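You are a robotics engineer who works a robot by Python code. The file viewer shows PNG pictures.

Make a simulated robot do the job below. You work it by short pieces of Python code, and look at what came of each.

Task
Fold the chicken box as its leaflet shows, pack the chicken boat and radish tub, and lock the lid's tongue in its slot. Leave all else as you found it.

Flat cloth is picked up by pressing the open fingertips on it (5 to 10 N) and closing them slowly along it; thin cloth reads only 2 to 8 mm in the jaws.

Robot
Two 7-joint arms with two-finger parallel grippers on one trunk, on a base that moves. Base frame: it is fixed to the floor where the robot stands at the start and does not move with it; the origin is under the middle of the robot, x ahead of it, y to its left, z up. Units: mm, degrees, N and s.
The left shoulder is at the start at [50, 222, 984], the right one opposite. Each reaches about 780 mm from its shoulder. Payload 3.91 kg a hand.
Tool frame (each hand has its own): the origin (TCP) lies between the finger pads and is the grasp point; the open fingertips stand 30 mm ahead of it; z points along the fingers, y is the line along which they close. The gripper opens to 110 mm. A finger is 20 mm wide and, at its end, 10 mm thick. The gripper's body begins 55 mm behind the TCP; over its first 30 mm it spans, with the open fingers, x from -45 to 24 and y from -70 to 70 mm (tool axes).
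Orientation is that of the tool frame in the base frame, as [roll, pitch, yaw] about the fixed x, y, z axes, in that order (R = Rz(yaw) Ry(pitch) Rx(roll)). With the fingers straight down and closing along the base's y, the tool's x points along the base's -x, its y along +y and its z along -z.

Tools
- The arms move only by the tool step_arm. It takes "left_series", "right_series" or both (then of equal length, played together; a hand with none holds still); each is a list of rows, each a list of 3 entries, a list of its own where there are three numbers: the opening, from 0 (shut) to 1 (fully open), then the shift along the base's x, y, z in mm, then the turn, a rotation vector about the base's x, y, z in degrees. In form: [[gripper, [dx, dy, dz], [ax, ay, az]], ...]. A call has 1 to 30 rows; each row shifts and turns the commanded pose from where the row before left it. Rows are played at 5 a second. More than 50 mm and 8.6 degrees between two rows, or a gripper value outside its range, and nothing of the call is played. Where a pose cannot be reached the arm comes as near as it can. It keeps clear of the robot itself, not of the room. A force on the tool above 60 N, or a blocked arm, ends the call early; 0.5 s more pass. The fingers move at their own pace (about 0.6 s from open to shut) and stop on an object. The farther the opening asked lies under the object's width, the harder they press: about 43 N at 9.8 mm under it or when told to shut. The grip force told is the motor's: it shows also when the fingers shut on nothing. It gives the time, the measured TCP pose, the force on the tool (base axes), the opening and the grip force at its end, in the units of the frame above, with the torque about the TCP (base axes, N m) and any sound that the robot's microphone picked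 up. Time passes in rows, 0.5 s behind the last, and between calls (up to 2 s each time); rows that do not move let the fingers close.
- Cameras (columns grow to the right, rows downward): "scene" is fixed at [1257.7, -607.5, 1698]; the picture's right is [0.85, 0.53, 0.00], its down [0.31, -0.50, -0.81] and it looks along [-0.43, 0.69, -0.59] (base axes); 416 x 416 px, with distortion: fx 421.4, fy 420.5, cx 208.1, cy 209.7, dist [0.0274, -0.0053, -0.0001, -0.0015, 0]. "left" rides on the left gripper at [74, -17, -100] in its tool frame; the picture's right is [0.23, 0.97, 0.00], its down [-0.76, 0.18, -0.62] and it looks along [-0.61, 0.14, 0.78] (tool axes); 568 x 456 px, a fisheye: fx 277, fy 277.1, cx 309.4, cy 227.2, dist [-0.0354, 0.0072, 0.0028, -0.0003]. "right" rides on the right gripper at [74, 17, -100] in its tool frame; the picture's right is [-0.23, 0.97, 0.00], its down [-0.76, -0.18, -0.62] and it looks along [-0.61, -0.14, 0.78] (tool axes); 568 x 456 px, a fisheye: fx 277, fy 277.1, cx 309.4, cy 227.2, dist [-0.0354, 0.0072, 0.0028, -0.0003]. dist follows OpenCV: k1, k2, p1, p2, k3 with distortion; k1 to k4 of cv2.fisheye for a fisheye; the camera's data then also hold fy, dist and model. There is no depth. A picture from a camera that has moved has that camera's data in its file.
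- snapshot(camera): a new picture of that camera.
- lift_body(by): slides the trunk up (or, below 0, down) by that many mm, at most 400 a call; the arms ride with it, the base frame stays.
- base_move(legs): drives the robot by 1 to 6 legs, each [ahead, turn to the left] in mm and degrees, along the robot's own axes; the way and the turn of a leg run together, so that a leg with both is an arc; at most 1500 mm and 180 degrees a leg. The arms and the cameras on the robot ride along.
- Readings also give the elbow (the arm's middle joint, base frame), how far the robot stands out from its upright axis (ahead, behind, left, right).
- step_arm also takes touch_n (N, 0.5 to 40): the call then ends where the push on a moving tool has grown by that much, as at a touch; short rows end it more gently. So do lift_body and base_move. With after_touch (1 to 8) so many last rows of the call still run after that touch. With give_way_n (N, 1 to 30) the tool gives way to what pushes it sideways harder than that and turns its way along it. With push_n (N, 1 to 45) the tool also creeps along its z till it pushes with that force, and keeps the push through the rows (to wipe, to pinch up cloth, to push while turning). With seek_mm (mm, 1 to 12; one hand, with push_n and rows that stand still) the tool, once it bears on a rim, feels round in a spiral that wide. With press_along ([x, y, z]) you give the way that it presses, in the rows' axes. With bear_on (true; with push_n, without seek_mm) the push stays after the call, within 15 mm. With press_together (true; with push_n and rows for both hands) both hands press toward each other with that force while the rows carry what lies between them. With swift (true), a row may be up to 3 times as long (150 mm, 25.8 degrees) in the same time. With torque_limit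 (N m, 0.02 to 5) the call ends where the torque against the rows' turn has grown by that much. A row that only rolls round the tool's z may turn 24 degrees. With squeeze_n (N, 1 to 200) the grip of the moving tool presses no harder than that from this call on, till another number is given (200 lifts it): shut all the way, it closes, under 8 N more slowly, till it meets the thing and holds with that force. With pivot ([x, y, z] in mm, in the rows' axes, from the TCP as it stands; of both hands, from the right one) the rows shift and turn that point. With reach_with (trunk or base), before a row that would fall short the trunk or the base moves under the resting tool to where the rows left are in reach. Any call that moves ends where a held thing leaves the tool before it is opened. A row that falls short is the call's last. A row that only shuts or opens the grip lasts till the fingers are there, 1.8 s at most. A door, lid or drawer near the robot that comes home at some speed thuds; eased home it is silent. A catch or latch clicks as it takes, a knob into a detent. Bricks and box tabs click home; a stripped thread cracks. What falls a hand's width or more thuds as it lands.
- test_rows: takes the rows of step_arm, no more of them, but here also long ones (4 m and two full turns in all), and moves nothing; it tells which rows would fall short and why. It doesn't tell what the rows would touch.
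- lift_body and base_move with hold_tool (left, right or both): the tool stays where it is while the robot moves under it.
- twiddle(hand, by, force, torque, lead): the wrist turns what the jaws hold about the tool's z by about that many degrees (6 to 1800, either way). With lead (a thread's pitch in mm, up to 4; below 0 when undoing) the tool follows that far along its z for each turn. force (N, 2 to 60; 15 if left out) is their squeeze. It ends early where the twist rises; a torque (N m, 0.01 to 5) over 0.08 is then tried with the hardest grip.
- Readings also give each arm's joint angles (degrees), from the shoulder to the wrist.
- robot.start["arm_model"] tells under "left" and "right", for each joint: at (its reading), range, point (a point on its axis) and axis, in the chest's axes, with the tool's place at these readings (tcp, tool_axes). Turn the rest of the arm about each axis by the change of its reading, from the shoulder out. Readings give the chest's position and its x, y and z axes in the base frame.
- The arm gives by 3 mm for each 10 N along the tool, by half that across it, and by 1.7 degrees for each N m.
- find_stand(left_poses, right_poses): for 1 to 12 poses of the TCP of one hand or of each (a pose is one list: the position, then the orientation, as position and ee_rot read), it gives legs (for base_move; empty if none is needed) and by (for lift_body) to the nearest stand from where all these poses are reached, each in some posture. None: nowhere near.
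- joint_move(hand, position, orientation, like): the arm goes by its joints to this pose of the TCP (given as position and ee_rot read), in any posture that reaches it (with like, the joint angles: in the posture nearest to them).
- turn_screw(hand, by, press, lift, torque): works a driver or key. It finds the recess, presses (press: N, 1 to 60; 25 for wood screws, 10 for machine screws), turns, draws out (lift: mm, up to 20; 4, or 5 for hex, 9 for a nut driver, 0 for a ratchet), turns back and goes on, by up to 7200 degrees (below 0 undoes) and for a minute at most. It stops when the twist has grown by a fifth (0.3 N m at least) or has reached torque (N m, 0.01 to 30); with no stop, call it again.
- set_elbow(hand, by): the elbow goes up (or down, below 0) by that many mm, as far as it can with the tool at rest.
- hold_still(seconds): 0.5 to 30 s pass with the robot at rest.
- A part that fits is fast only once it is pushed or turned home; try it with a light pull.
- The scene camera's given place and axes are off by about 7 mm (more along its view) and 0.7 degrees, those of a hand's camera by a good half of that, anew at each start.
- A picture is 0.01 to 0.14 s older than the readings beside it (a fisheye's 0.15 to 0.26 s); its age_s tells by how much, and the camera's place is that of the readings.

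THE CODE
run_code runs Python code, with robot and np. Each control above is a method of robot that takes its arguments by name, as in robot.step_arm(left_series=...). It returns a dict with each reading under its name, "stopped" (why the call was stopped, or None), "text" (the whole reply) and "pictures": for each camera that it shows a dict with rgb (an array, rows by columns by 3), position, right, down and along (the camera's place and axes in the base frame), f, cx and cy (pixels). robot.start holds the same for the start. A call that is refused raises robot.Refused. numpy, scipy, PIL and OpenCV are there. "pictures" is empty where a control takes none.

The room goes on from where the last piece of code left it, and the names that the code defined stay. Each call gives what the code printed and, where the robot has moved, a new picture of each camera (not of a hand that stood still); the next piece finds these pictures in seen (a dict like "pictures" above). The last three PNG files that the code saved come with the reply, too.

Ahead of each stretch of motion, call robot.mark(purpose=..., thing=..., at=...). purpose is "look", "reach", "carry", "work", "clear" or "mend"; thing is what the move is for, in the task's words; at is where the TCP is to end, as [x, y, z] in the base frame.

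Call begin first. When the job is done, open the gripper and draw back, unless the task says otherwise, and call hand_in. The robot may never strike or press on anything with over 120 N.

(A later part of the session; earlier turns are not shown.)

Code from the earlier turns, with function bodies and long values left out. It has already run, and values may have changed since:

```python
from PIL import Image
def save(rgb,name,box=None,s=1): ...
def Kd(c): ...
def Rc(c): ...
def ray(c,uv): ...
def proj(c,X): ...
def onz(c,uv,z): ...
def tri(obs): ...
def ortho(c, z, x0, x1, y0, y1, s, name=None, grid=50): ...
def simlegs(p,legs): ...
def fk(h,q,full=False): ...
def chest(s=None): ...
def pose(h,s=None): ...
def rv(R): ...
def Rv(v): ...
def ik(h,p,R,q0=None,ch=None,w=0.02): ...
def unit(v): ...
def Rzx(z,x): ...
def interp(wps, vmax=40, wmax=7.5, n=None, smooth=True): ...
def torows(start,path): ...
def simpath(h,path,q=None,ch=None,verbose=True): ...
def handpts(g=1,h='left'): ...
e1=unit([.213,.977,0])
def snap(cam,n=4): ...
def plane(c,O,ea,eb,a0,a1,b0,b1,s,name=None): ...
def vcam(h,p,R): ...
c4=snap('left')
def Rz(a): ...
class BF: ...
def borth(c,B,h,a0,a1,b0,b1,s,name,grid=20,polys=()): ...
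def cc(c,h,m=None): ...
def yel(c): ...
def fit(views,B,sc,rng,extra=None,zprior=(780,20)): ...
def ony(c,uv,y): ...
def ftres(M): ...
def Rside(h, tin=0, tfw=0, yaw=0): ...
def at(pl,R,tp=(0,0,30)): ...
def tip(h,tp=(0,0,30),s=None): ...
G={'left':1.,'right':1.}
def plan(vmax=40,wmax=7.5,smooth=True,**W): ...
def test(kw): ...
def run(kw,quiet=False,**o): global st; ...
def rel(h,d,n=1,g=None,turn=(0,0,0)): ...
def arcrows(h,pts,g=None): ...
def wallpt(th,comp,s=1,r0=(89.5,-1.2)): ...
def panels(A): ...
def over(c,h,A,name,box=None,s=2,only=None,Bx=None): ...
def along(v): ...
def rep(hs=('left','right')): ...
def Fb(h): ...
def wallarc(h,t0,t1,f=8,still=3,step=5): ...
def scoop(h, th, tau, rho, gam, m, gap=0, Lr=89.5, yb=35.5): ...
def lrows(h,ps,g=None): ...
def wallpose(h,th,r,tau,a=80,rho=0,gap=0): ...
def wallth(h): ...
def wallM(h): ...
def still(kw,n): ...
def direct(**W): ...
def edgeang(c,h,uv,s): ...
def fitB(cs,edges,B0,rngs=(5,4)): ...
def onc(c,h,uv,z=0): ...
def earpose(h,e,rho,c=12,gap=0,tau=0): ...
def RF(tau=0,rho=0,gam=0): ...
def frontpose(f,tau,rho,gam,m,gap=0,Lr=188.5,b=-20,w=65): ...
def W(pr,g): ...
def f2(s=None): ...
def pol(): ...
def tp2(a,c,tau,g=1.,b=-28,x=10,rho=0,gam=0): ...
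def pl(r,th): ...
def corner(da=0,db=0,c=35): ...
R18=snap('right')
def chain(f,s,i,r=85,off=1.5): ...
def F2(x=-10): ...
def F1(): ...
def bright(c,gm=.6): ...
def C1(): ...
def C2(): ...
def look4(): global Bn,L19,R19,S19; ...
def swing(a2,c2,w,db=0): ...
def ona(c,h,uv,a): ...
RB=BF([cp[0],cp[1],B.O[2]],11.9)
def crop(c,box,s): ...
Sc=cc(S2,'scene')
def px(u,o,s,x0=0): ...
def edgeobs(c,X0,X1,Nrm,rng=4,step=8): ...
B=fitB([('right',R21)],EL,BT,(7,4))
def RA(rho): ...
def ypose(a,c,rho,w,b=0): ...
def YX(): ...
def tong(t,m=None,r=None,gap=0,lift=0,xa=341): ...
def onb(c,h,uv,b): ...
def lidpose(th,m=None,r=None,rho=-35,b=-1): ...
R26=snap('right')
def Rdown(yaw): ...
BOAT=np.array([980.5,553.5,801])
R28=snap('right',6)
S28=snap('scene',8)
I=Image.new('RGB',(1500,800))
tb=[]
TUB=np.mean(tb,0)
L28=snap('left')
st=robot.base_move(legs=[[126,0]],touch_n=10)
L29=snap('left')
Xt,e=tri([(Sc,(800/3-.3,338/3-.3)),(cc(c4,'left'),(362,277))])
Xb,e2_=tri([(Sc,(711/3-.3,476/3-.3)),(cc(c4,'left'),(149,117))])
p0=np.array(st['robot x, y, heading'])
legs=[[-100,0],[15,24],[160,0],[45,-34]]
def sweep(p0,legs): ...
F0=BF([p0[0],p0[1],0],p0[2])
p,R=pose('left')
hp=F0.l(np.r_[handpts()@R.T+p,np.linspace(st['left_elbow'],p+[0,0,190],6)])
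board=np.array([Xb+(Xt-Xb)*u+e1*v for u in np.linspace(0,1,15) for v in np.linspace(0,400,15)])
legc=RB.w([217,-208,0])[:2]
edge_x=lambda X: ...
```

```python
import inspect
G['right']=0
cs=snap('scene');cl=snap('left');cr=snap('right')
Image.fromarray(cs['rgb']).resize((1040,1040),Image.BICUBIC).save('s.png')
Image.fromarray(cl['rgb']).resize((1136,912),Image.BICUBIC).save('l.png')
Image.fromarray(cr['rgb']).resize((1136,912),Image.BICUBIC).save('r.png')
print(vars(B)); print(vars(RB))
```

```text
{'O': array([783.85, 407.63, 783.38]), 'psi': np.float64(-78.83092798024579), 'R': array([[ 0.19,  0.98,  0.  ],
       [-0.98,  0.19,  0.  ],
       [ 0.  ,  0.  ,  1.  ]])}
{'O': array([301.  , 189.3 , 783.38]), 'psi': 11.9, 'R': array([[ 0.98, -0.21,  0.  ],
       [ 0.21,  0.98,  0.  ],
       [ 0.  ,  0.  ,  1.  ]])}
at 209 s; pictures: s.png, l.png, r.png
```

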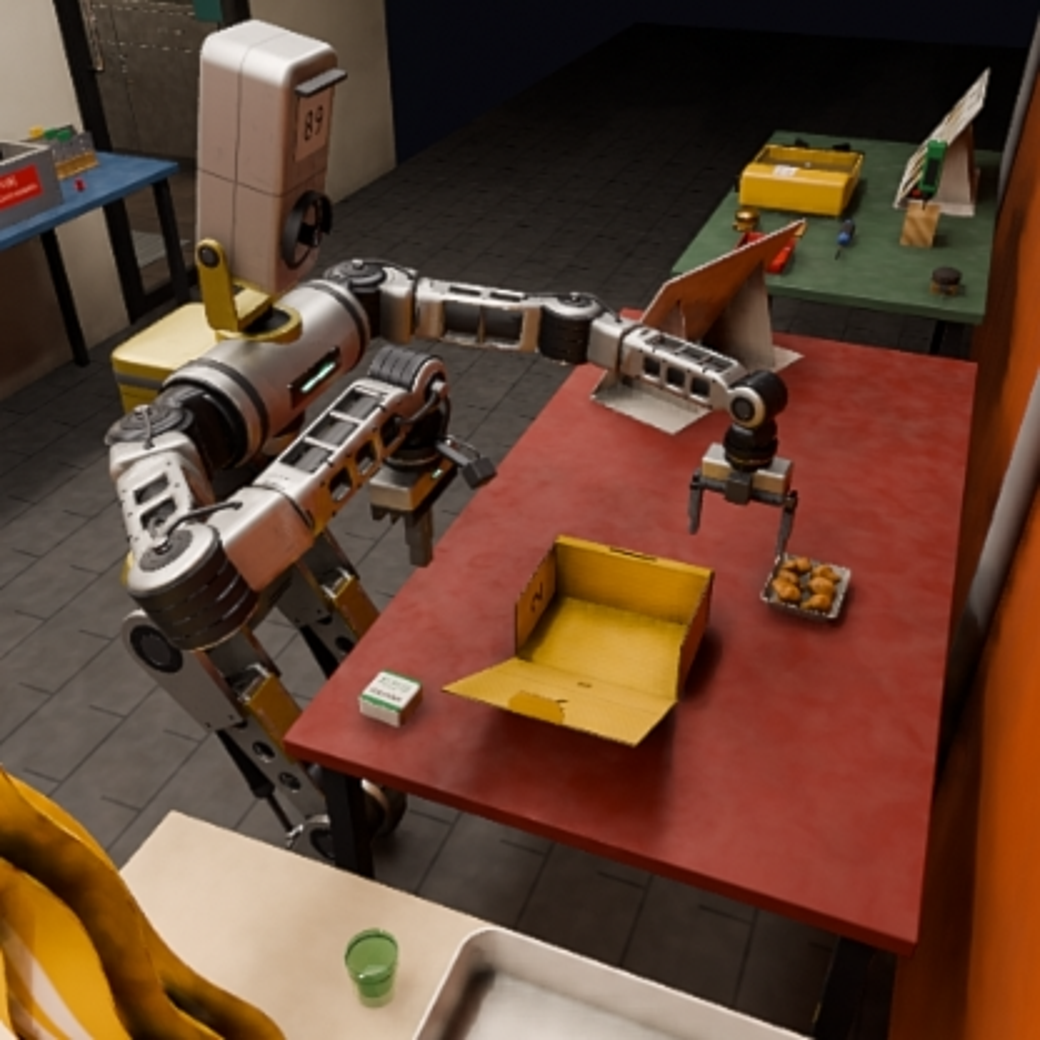

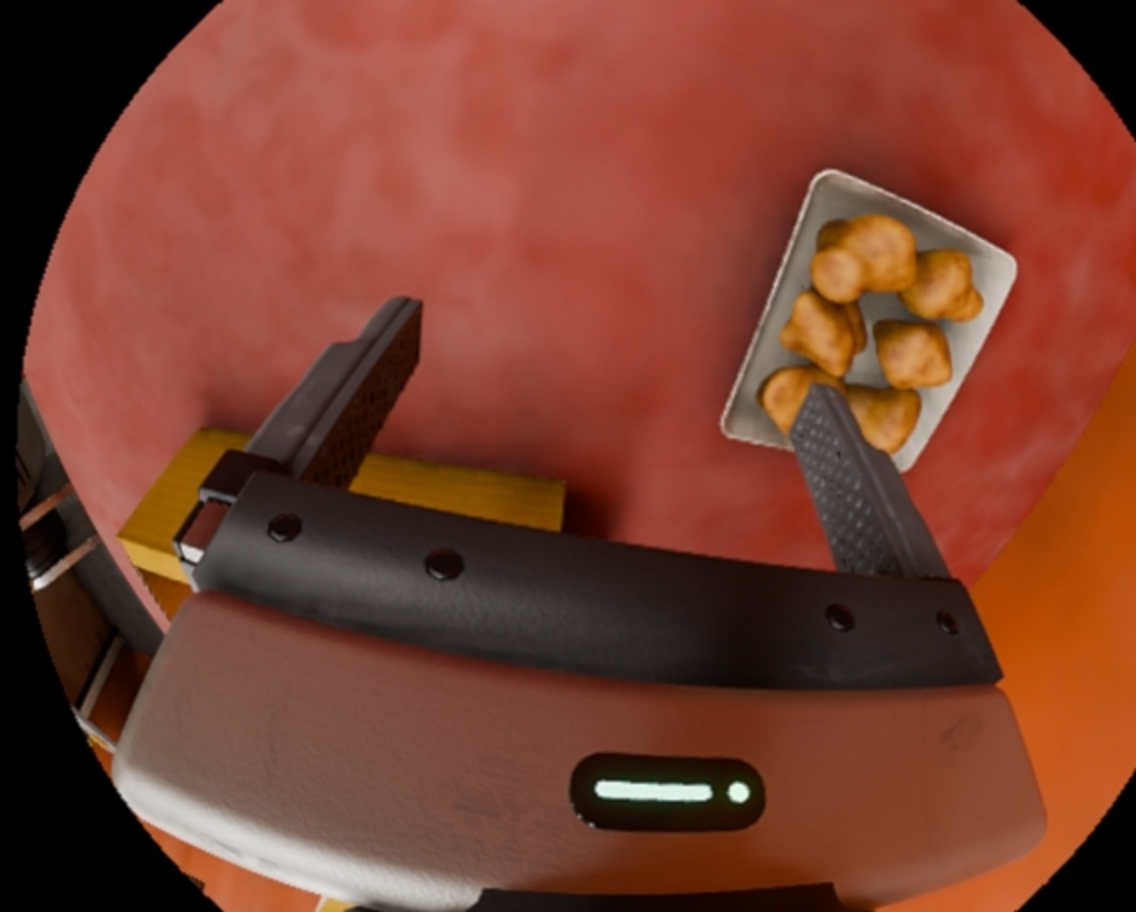

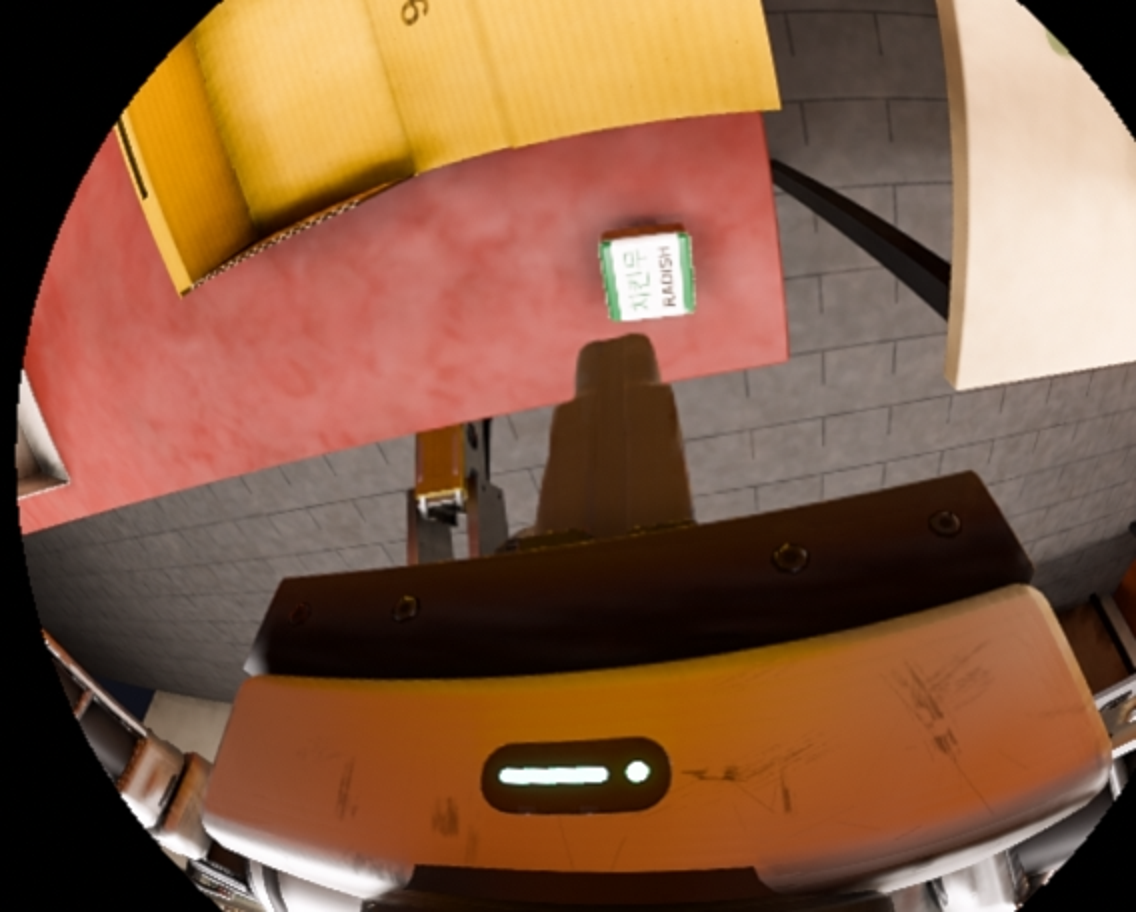

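```python
c0=robot.start['pictures']['scene']
Image.fromarray(np.asarray(c0['rgb']).astype(np.uint8)).resize((1040,1040),Image.BICUBIC).save('s0.png')
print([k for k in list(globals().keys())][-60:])
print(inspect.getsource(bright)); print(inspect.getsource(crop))
Image.fromarray((255*(cs['rgb']/255.)**0.55).astype(np.uint8)).crop((30,140,230,360)).resize((1000,1100),Image.BICUBIC).save('s.png')
Image.fromarray((255*(cl['rgb']/255.)**0.55).astype(np.uint8)).crop((0,150,130,380)).resize((650,1150),Image.BICUBIC).save('l.png')
```

```text
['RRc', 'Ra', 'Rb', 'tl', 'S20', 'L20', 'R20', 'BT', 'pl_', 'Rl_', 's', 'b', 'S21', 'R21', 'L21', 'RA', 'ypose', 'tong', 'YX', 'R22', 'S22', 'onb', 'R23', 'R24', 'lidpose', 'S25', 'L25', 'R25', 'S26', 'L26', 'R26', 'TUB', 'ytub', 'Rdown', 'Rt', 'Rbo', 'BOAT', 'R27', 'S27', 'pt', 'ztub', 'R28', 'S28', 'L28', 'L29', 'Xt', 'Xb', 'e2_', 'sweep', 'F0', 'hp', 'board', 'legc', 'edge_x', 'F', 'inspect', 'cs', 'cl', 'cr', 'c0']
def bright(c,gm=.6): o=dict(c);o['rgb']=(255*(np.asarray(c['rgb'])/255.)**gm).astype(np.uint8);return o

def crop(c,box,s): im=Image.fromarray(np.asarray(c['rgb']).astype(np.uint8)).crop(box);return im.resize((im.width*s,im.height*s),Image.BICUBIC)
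at 209 s; pictures: s0.png, s.png, l.png
```

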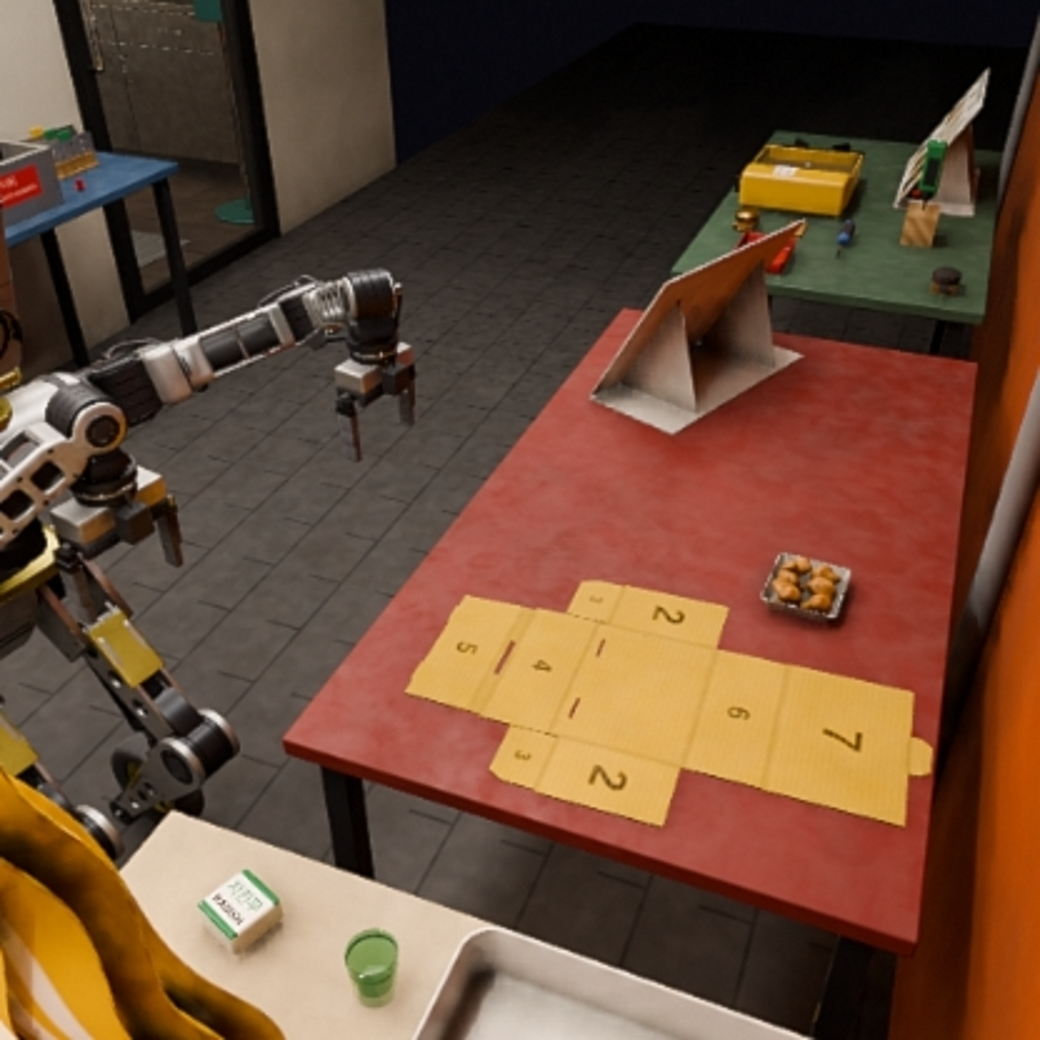

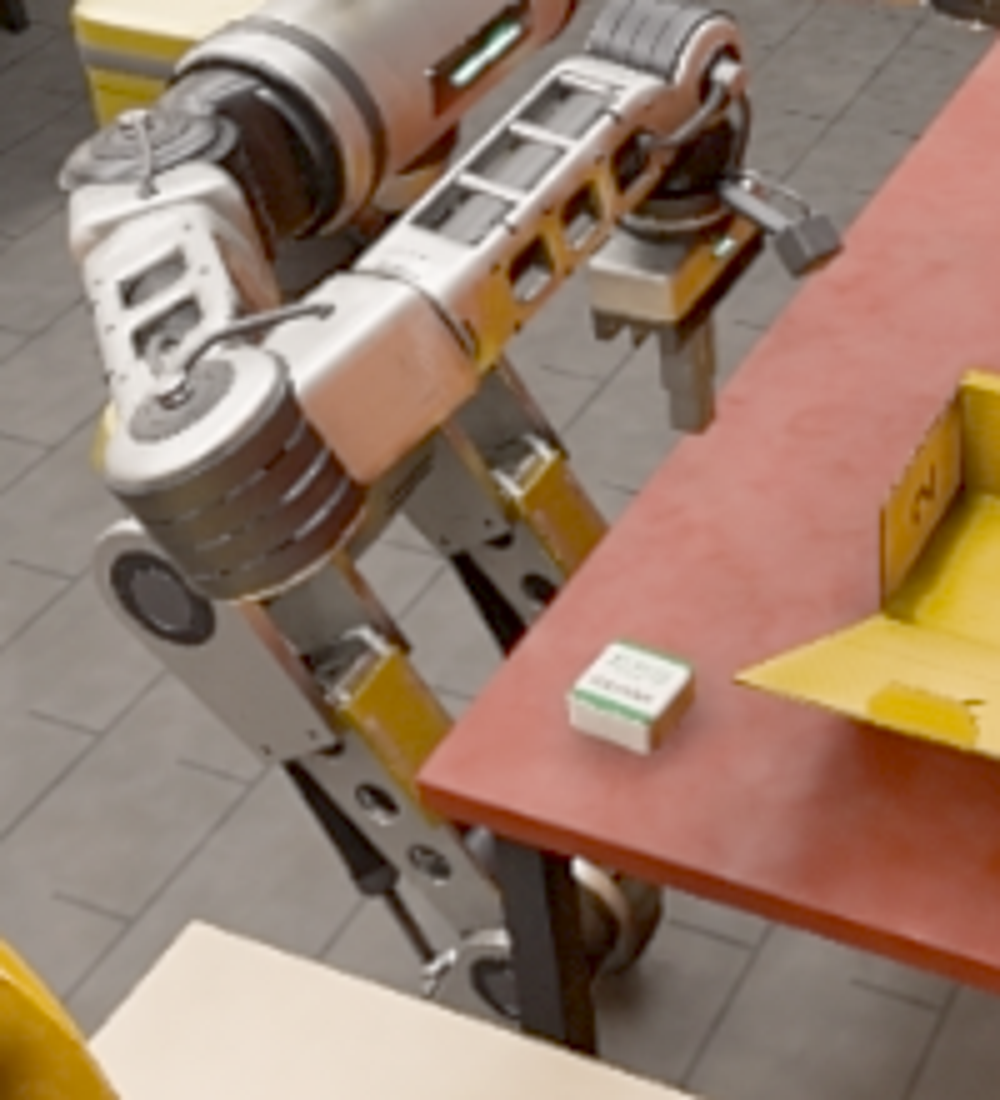

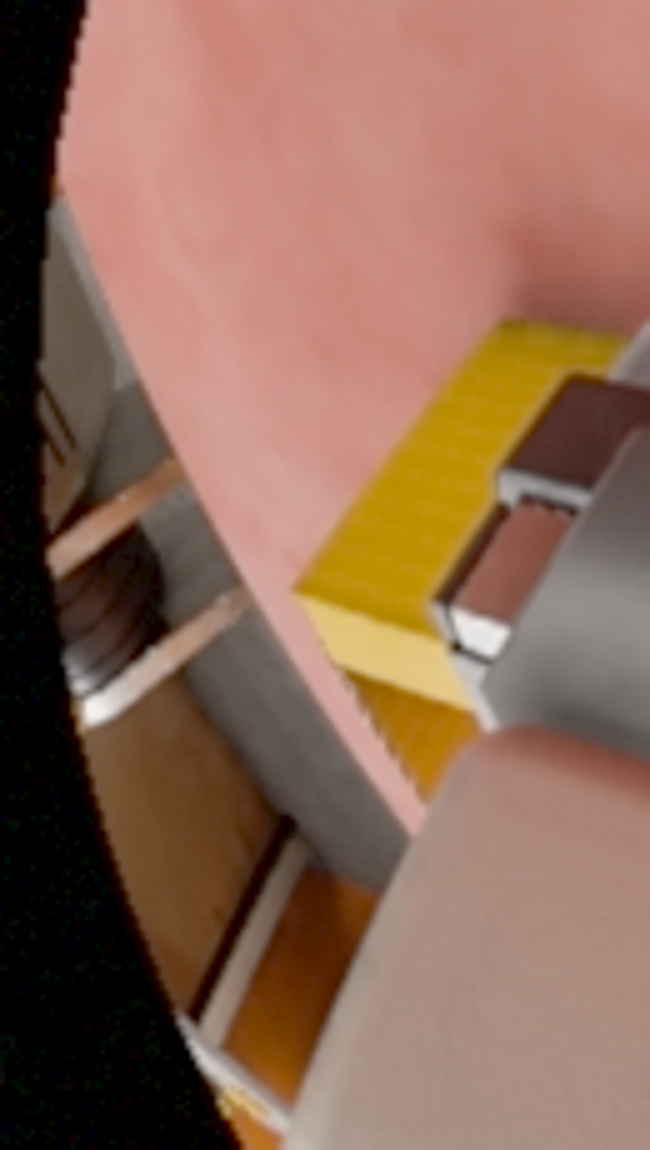

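```python
RN=BF([325,195.7,0],12.0)
CS=cc(cs,'scene');CR=cc(cr,'right');CL=cc(cl,'left')
X=tri([(CS,(135,234)),(CR,(220,248))]) if len(inspect.signature(tri).parameters)==1 else None
print(X)
def onlat(c,uv,y):
    d=ray(c,uv);d=np.ravel(d);o=RN.l(c['position']);dl=d@RN.R;t=(y-o[1])/dl[1];return o+t*dl
for nm,uv in dict(hip=(62,259.5),plateR=(101,275),thighfront_top=(80,262),knee=(152,322)).items():
    print(nm,[onlat(CS,uv,y) for y in(-140,-170,-200)])
import linecache
ks=[k for k in linecache.cache if k.startswith('<')]
print(ks[-6:])
```

```text
(array([320.99, 323.87, 667.42]), [0.9, 0.9])
hip [array([-111.36, -140.  ,  717.43]), array([ -81.01, -170.  ,  752.47]), array([ -50.66, -200.  ,  787.5 ])]
plateR [array([  40.43, -140.  ,  694.59]), array([  65.42, -170.  ,  730.43]), array([  90.4 , -200.  ,  766.27])]
thighfront_top [array([ -35.9 , -140.  ,  729.79]), array([  -8.22, -170.  ,  764.39]), array([  19.46, -200.  ,  798.98])]
knee [array([ 218.99, -140.  ,  527.67]), array([ 237.65, -170.  ,  569.42]), array([ 256.32, -200.  ,  611.16])]
[]
at 209 s; pictures: none, as the robot has not moved
```

```python
def sag(obs):
    A=[];b=[]
    for c,uv in obs:
        o=RN.l(c['position'])[[0,2]];d=(ray(c,uv)@RN.R)[[0,2]];n=np.array([-d[1],d[0]]);A.append(n);b.append(n@o)
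    return np.linalg.solve(A,b)
print('pelvis lower edge',sag([(CS,(110,242)),(CL,(48,300))]))
print([l for l in robot.start['text'].split('\n') if 'stands' in l])
print(board[:3],board.shape,legc,edge_x,hp.shape)
from scipy.optimize import minimize
p0=np.array([325,195.7,12.0]);LEG=RB.w([217,-208,0])[:2]
def fast(p,legs,n=8):
    x,y,h=p;out=[]
    for a,t in legs:
        for i in range(n):
            hh=np.radians(h+t/n/2);x+=a/n*np.cos(hh);y+=a/n*np.sin(hh);h+=t/n;out.append((x,y,h))
    return np.array(out)
def rw(p,q): h=np.radians(p[...,2]);return np.stack([p[...,0]+q[0]*np.cos(h)-q[1]*np.sin(h),p[...,1]+q[0]*np.sin(h)+q[1]*np.cos(h)],-1)
ex=RB.R[:2,0]
for nl,x0 in((3,[-90,10,120,25,90,-50]),(2,[-50,40,150,-55]),(4,[-100,0,15,24,140,0,45,-38])):
  for hmax in(30,40,55):
    def cons(x):
        P=fast(p0,x.reshape(-1,2));e=P[-1]
        return np.r_[np.linalg.norm(P[2:,:2]-LEG,axis=1)-296,552-np.linalg.norm(rw(e,(52,222))-BOAT[:2]),110-(P[:,:2]-RB.O[:2])@ex,180-(rw(P,(25,170))-RB.O[:2])@ex,hmax-P[:,2],P[:,2]+8]
    r=minimize(lambda x:np.sum(np.sqrt(x[0::2]**2+(4*x[1::2])**2+1)),np.array(x0,float),constraints={'type':'ineq','fun':cons},method='SLSQP')
    print(nl,hmax,r.success,round(r.fun),r.x.round(),fast(p0,r.x.reshape(-1,2))[-1],cons(r.x).min().round(1))
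```

```text
pelvis lower edge [ 27.12 761.37]
['stands out: [447.0, 293.0, 552.0, 384.0]']
[[449.5  898.47 779.77]
 [455.58 926.38 779.77]
 [461.67 954.3  779.77]] (225, 3) [556.23  30.52] <function <lambda> at 0x7f3b500a6840> (33, 3)
3 30 True 594 [-191.   18.  238.   -0.    0.  -38.] [354.18 246.84  -8.  ] -0.0
3 40 True 469 [-87.  28. 183.  -0.   7. -36.] [394.62 278.51   4.06] -0.0
3 55 True 450 [-57.  29. 140.   6.  24. -44.] [394.62 278.51   4.06] -0.0
2 30 False 377 [-55.  36. 137. -44.] [398.78 226.79   3.58] -44.4
2 40 False 387 [-55.  37. 151. -42.] [408.66 238.03   7.06] -41.4
2 55 False 422 [-52.  43. 150. -48.] [407.99 243.46   7.31] -36.5
4 30 True 460 [-85.  -3.  -6.  21. 137.   0.   0. -38.] [354.18 246.84  -8.  ] -0.0
4 40 True 429 [-62.  10.  21.  18. 136.   0.   7. -36.] [394.62 278.51   4.06] -0.0
4 55 True 418 [-53.  19.  62.  17.  91. -12.   4. -32.] [394.62 278.51   4.06] -0.0
at 209 s; pictures: none, as the robot has not moved
```

```python
pl1=onz(CS,(672/2.5,433/2.5),781);pl2=onz(CS,(803/2.5,355/2.5),781);print(pl1,pl2)
obs=np.vstack([board,np.linspace(pl1,pl2,8),np.linspace(pl1,[591.8,868,1042],10)])
pL,RL=pose('left');HP=handpts(1,'left')@RL.T+pL
el=np.array(st['left_elbow']);wr=pL+[0,0,190]
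arm=np.linspace(el,wr,6)
HPl=RN.l(HP);ARl=RN.l(arm)
from scipy.spatial import cKDTree
kd=cKDTree(obs)
def clr(P):
    o=[]
    for p in P:
        Fr=BF([p[0],p[1],0],p[2]);o.append(min(kd.query(Fr.w(HPl))[0].min(),kd.query(Fr.w(ARl))[0].min()-55))
    return np.array(o)
for x0 in([-150,18,220,0,10,-28],[-120,0,0,20,190,0,10,-30]):
  for cm in(50,70):
    def cons(x):
        P=fast(p0,x.reshape(-1,2));e=P[-1]
        return np.r_[np.linalg.norm(P[2:,:2]-LEG,axis=1)-296,550-np.linalg.norm(rw(e,(52,222))-BOAT[:2]),112-(P[:,:2]-RB.O[:2])@ex,180-(rw(P,(25,170))-RB.O[:2])@ex,clr(P)-cm,P[:,2]-3]
    r=minimize(lambda x:np.sum(np.sqrt(x[0::2]**2+(4*x[1::2])**2+1)),np.array(x0,float),constraints={'type':'ineq','fun':cons},method='SLSQP')
    e=fast(p0,r.x.reshape(-1,2))[-1]
    print(cm,r.success,round(r.fun),r.x.round(),e,cons(r.x).min().round(1),BF([e[0],e[1],0],e[2]).w(RN.l(pL)))
```

```text
[633.67 855.45 781.  ] [ 717.9  1265.78  781.  ]
50 True 528 [-135.   23.  238.    1.   -0.  -31.] [396.42 279.67   4.04] -0.0 [993.34 534.22 879.4 ]
70 True 582 [-173.   20.  274.    2.    0.  -30.] [396.42 279.67   4.04] -0.0 [993.34 534.22 879.4 ]
50 True 456 [-78.   4.   4.  20. 174.  -0.   0. -31.] [395.22 278.9    3.71] -0.0 [993.59 530.05 879.4 ]
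70 True 477 [-85.  -1.  -5.  21. 185.   1.   0. -31.] [392.64 277.21   3.  ] -0.0 [994.07 520.92 879.4 ]
at 209 s; pictures: none, as the robot has not moved
```

```python
legs=[[-85,0],[0,21],[185,0],[0,-29.5]]
P=fast(p0,legs);e=P[-1]
print(e,np.linalg.norm(P[2:,:2]-LEG,axis=1).min(),clr(P).min(),np.linalg.norm(rw(e,(52,222))-BOAT[:2]),((P[:,:2]-RB.O[:2])@ex).max())
robot.mark(purpose='reach',thing='chicken boat',at=[978.0,554.5,814.0])
st=robot.base_move(legs=legs)
print(st['text'])
```

```text
[397.01 278.79   3.5 ] 294.93590283175297 68.56878904511987 547.4222355229105 112.40045583406686
clock: 216.6
left_position: [737.9, 757.1, 879.9]
left_ee_rot: [180.0, 0.1, 118.7]
left_force: [0.5, -0.1, 0.4]
left_torque: [0.0, -0.01, 0.02]
left_grip_width: 109.9
left_gripper_force: 0.1
left_joint angles: [83.4, 18.9, -83.9, 40.2, 83.0, -87.7, -73.4]
left_elbow: [461.9, 677.2, 1084.1]
right_position: [708.1, 276.8, 1038.3]
right_ee_rot: [179.8, -0.4, 32.3]
right_force: [-0.3, -1.0, 0.5]
right_torque: [0.01, -0.01, 0.0]
right_grip_width: 0.1
right_gripper_force: 24.4
right_joint angles: [100.0, 50.2, -75.6, 126.2, 108.3, -103.8, -100.2]
right_elbow: [795.5, 14.5, 1153.1]
trunk travel left (down, up): [-356.0, 127.0]
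robot x, y, heading: [343.9, 242.3, 33.4]
stands out: [683.0, 293.0, 361.0, 503.0]
chest position: [344.1, 242.6, 1114.0]
chest axes: [[0.8371, 0.547, 0.0], [-0.547, 0.8371, 0.0], [0.0, 0.0, 1.0]]
stops so far: 2
stopped in leg 3: the robot was blocked (the scanner: something stands in the base's way); the commanded pose is now the measured one
at 217 s; pictures: scene, right, left
```

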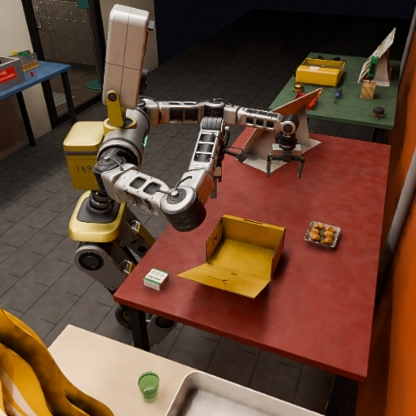

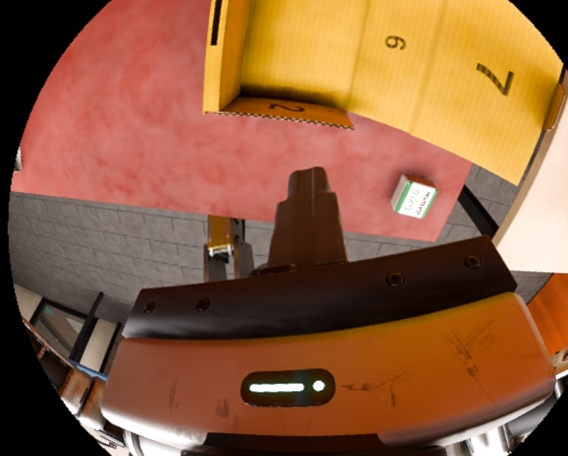

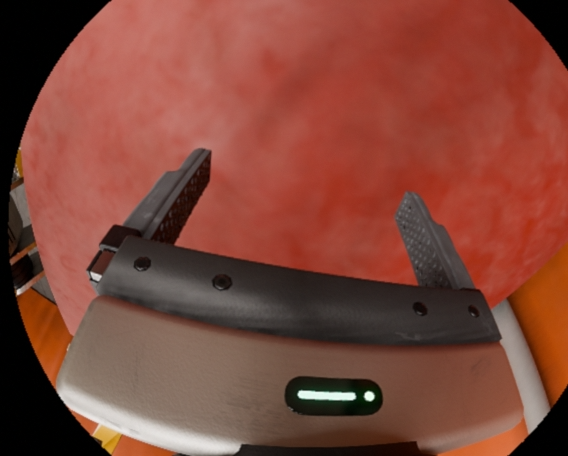

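```python
cs=snap('scene',6);cl=snap('left');cr=snap('right')
crop(bright(cs,.5),(40,170,220,380),6).save('s.png')
crop(bright(cr,.6),(150,150,568,330),3).save('r.png')
crop(bright(cl,.6),(0,100,120,380),4).save('l.png')
print(robot.find_stand(left_poses=[[978,554.5,814,180,0,97.3]])['text'])
```

```text
legs: [[0.0, -90.0], [-150.0, 0.0]]
by: -100.0
at 217 s; pictures: scene, s.png, r.png, l.png
```

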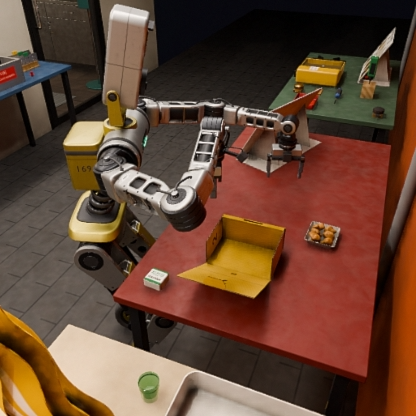

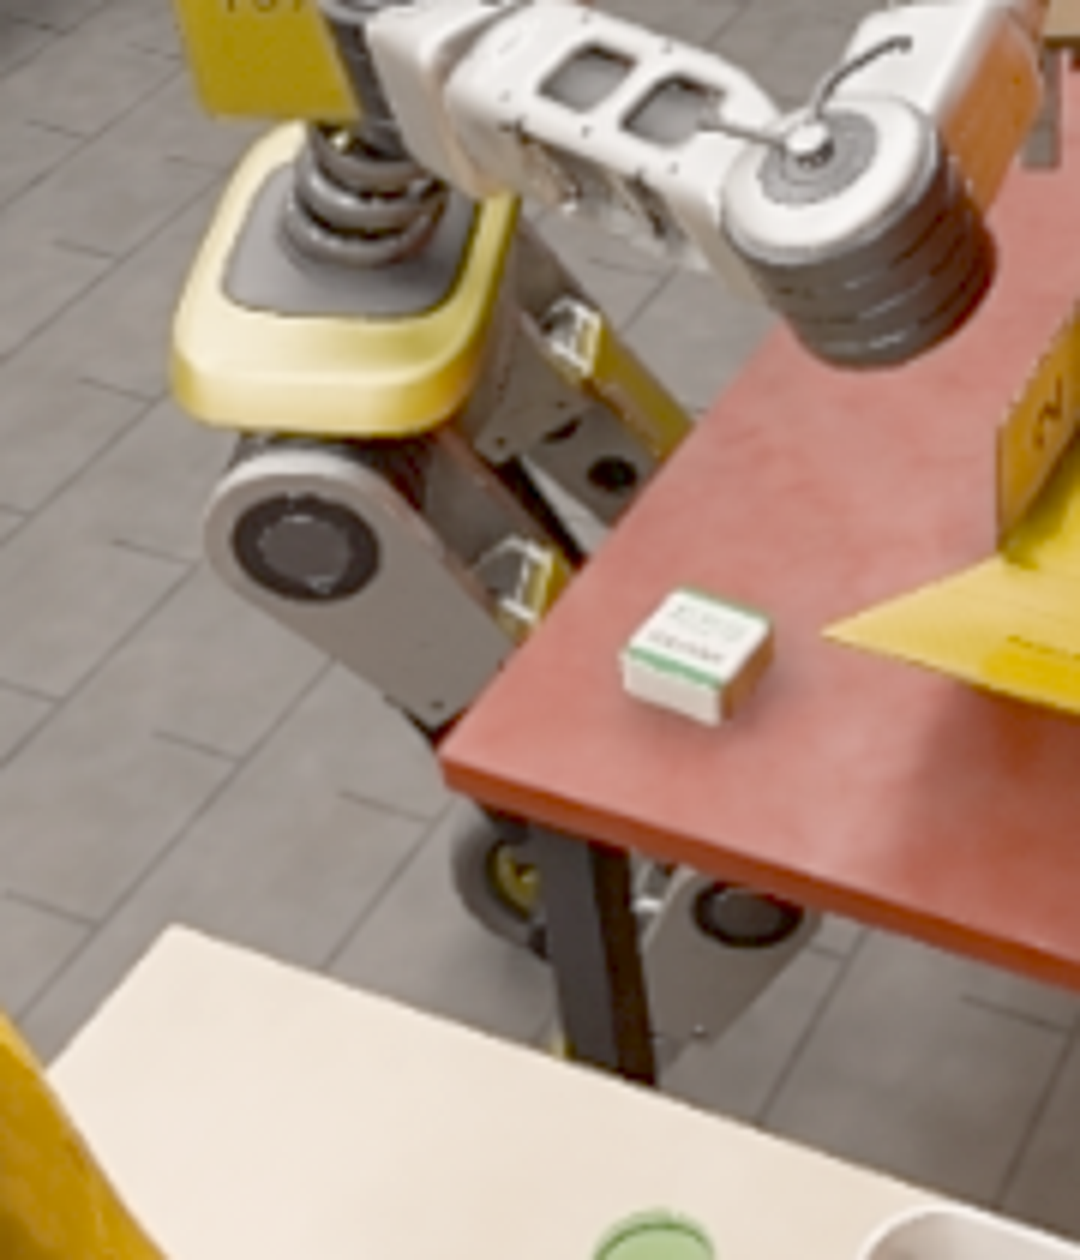

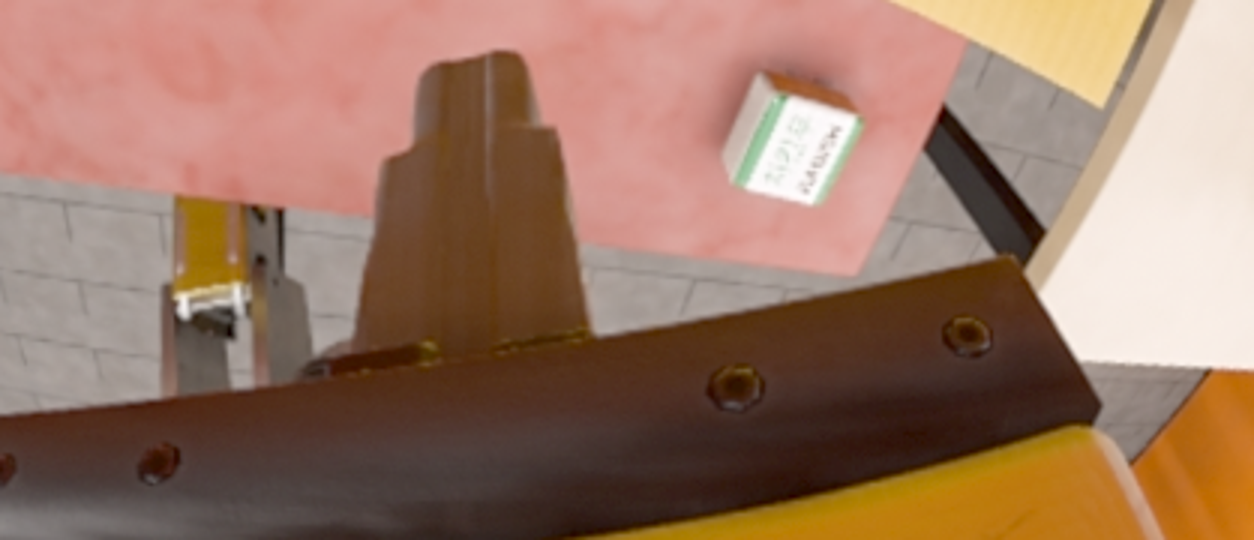

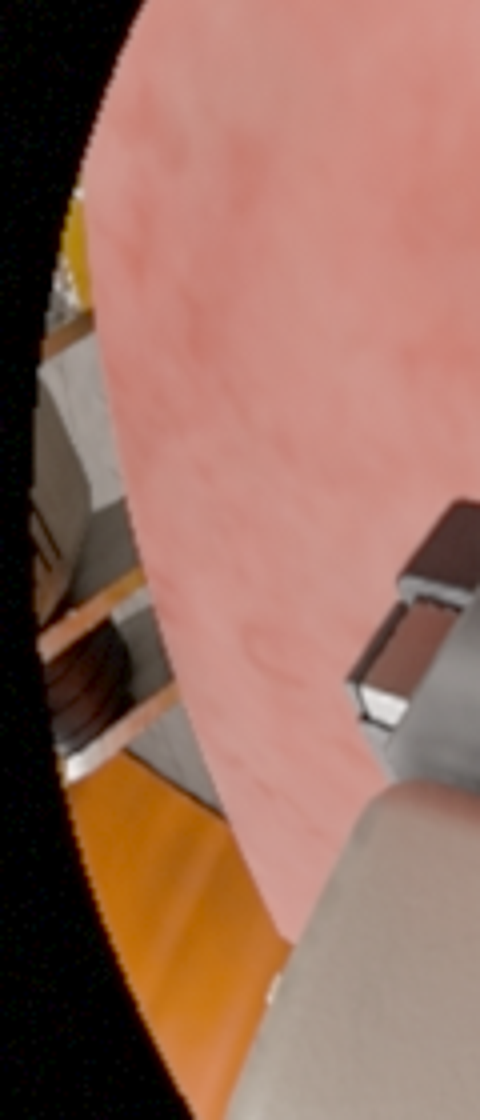

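```python
RM=BF([343.9,242.3,0],33.4)
def inrob(c,F):
    o=dict(c);o['position']=F.l(c['position'])
    for k in('right','down','along'): o[k]=np.array(c[k])@F.R
    return o
CS=cc(cs,'scene');c1,c2=inrob(CS,RN),inrob(CS,RM)
print('hip',tri([(c1,(62,259)),(c2,(90.4,260.9))]))
print('knee',tri([(c1,(133,335)),(c2,(163.8,321.6))]))
def onlat2(c,uv,y):
    d=ray(c,uv);o=c['position'];return o+(y-o[1])/d[1]*d
print([onlat2(c2,(163.8,321.6),y) for y in(-160,-175,-190)])
print([onlat2(c2,(176,321),y) for y in(-160,-175,-190)])
# table corner and leg edges
print('corner',RB.l(onz(CS,(113,295.3),780.4)))
for nm,uv in dict(l=(40+530/6-.5,170+850/6),m=(40+590/6-.5,170+860/6),r=(40+628/6-.5,170+870/6)).items():
    print(nm,[RB.l(onz(CS,uv,z))[:2] for z in(720,690,660,630)])
```

```text
hip (array([ -82.17, -168.1 ,  753.62]), [0.7, 0.7])
knee (array([ 139.43, -151.93,  430.02]), [3.6, 3.6])
[array([ 141.47, -160.  ,  434.38]), array([ 143.62, -175.  ,  452.38]), array([ 145.76, -190.  ,  470.38])]
[array([ 187.73, -160.  ,  436.83]), array([ 189.22, -175.  ,  454.8 ]), array([ 190.71, -190.  ,  472.77])]
corner [ 204.89 -271.21   -2.98]
l [array([ 244.43, -266.73]), array([ 228.36, -244.9 ]), array([ 212.3 , -223.07]), array([ 196.24, -201.24])]
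m [array([ 275.68, -261.96]), array([ 260.57, -239.98]), array([ 245.46, -218.  ]), array([ 230.35, -196.03])]
r [array([ 296.44, -261.02]), array([ 281.96, -239.02]), array([ 267.48, -217.01]), array([ 253.  , -195.01])]
at 217 s; pictures: none, as the robot has not moved
```

```python
robot.mark(purpose='reach',thing='chicken boat',at=[978.0,554.5,814.0])
st=robot.base_move(legs=[[0,-26]])
print(st['robot x, y, heading'],st['stopped'],st['left_position'])
if st['stopped'] is None:
    st=robot.base_move(legs=[[0,-18]],hold_tool='both')
print(st['text'])
```

```text
[345.2, 241.0, 7.0] None [925.8, 530.1, 879.9]
clock: 222.0
left_position: [926.6, 528.5, 879.8]
left_ee_rot: [-179.8, 0.2, 92.5]
left_force: [-0.2, 0.0, 0.5]
left_torque: [0.0, -0.01, -0.01]
left_grip_width: 109.9
left_gripper_force: 0.0
left_joint angles: [79.6, 55.0, -82.1, 71.6, 84.8, -87.6, -60.3]
left_elbow: [658.9, 644.2, 1086.4]
right_position: [685.3, 113.0, 1038.4]
right_ee_rot: [179.8, -0.7, 5.9]
right_force: [-0.7, 0.1, 0.5]
right_torque: [-0.01, -0.04, -0.03]
right_grip_width: 0.1
right_gripper_force: 24.8
right_joint angles: [99.4, 27.0, -77.9, 110.8, 103.3, -102.0, -111.0]
right_elbow: [588.2, -152.8, 1163.1]
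trunk travel left (down, up): [-356.0, 126.0]
robot x, y, heading: [345.0, 241.9, -10.9]
stands out: [587.0, 293.0, 516.0, 401.0]
chest position: [344.1, 242.5, 1114.4]
chest axes: [[0.9813, -0.1922, 0.0], [0.1922, 0.9813, 0.0001], [-0.0001, -0.0001, 1.0]]
stops so far: 2
at 222 s; pictures: scene, right, left
```

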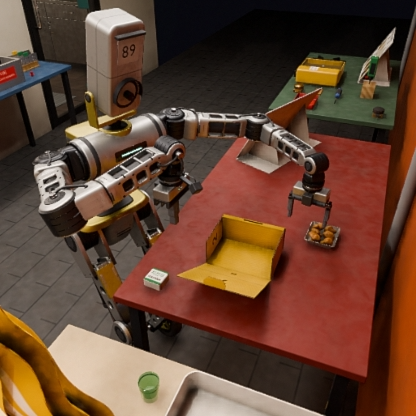

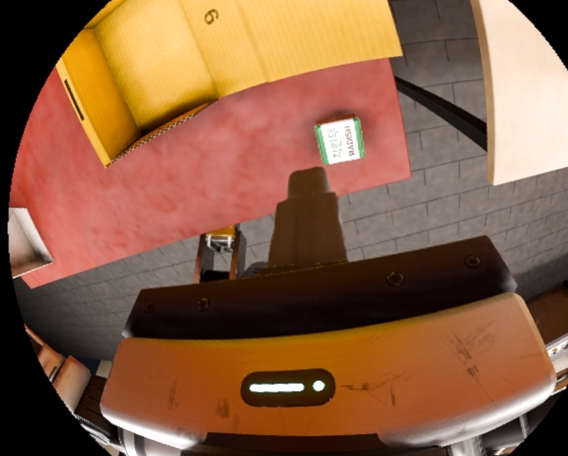

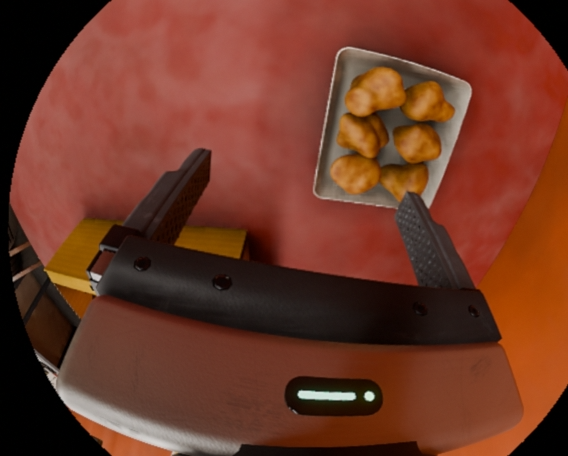

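```python
L30=snap('left');R30=snap('right');S30=snap('scene')
borth(cc(L30,'left'),BF(BOAT,7.3),0,-80,80,-80,80,5,'l.png',10)
borth(cc(R30,'right'),BF(TUB,7),0,-60,60,-60,60,6,'r.png',10)
A0=dict(wl=90,wr=90,el=90,er=90,f=90,s=90,i=90,b=30,lid=0,t=80)
over(R30,'right',A0,'o.png',(20,0,420,200),3)
Rb_=Rdown(97.3)
kw,pa=plan(left=[([978,554.5,868],Rb_,1),([978,554.5,814],Rb_,1)]);print(test(kw));simpath('left',pa['left']);print(TUB)
```

```text
every row is in reach
0 [969.27 550.09 874.42] [ 80.77  46.65 -82.21  51.43  84.49 -86.93 -68.85] 0.0 0.0
1 [978.   554.5  858.19] [ 79.51  43.87 -82.35  45.35  84.39 -84.95 -70.41] 0.0 0.0
2 [978.  554.5 814. ] [ 75.09  41.4  -82.56  40.85  84.57 -79.95 -72.42] 0.0 0.0
[631.19  78.08 807.21]
at 222 s; pictures: scene, l.png, r.png, o.png
```

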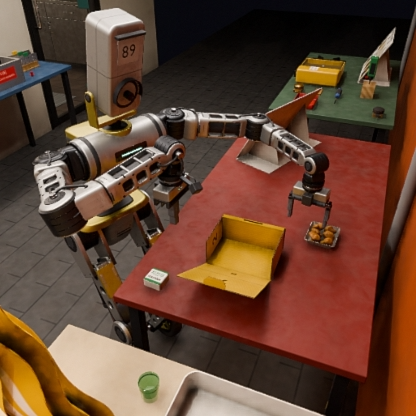

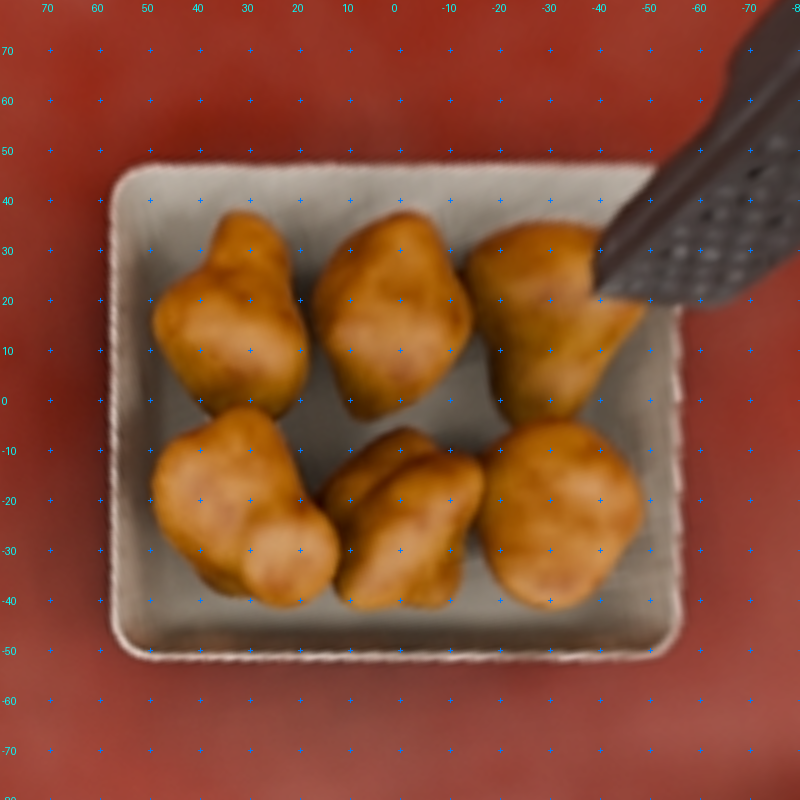

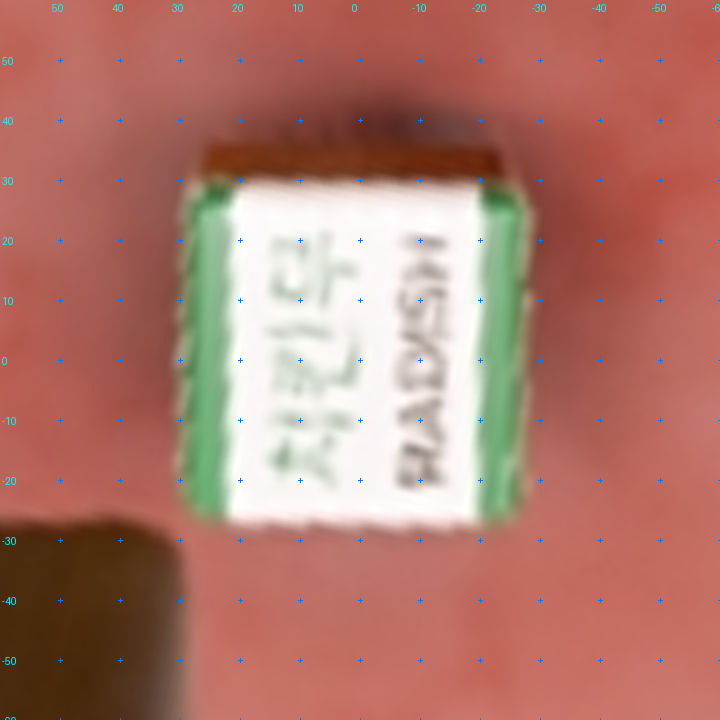

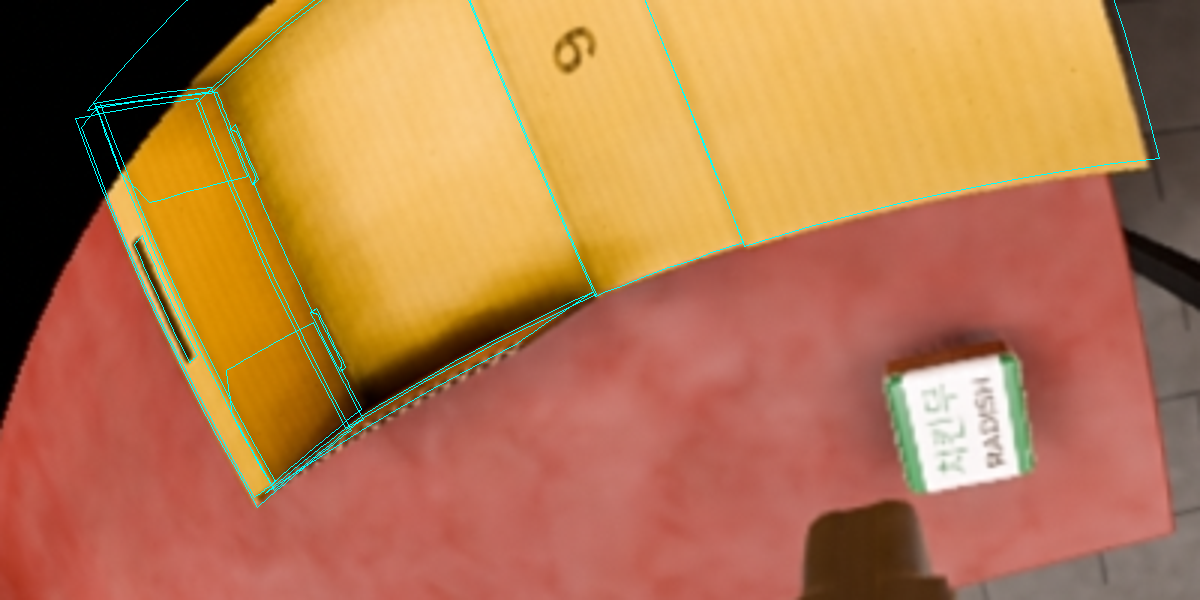

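```python
PB=np.array([978.2,553.9,0])
kw,pa=plan(vmax=25,left=[(PB+[-2,-1,866],Rb_,1),(PB+[0,0,838],Rb_,1)]);run(kw)
print(st['left_position'],st['left_ee_rot'])
L31=snap('left');Fbo=BF(BOAT,7.3);p,R=pose('left')
fing=[[Fbo.l(p+R@np.array([x,s*y,30]))[:2] for x,y in((-10,55),(10,55),(10,63),(-10,63))] for s in(1,-1)]
borth(cc(L31,'left'),Fbo,0,-80,80,-80,80,5,'l.png',10,polys=fing)
```

```text
left tip [-106.13  216.87   23.02] F [-0.02 -0.1  -0.4 ] T [0.03 0.   0.03] w 109.9 gf 0.1
right tip [ 269.95 -153.63  224.93] F [ 0.39 -0.59 -0.9 ] T [-0.02 -0.05 -0.01] w 0.1 gf 24.6
  >> ['stops so far: 2']
[976.0, 553.8, 836.4] [179.9, 0.1, 97.0]
at 223 s; pictures: scene, left, l.png
```

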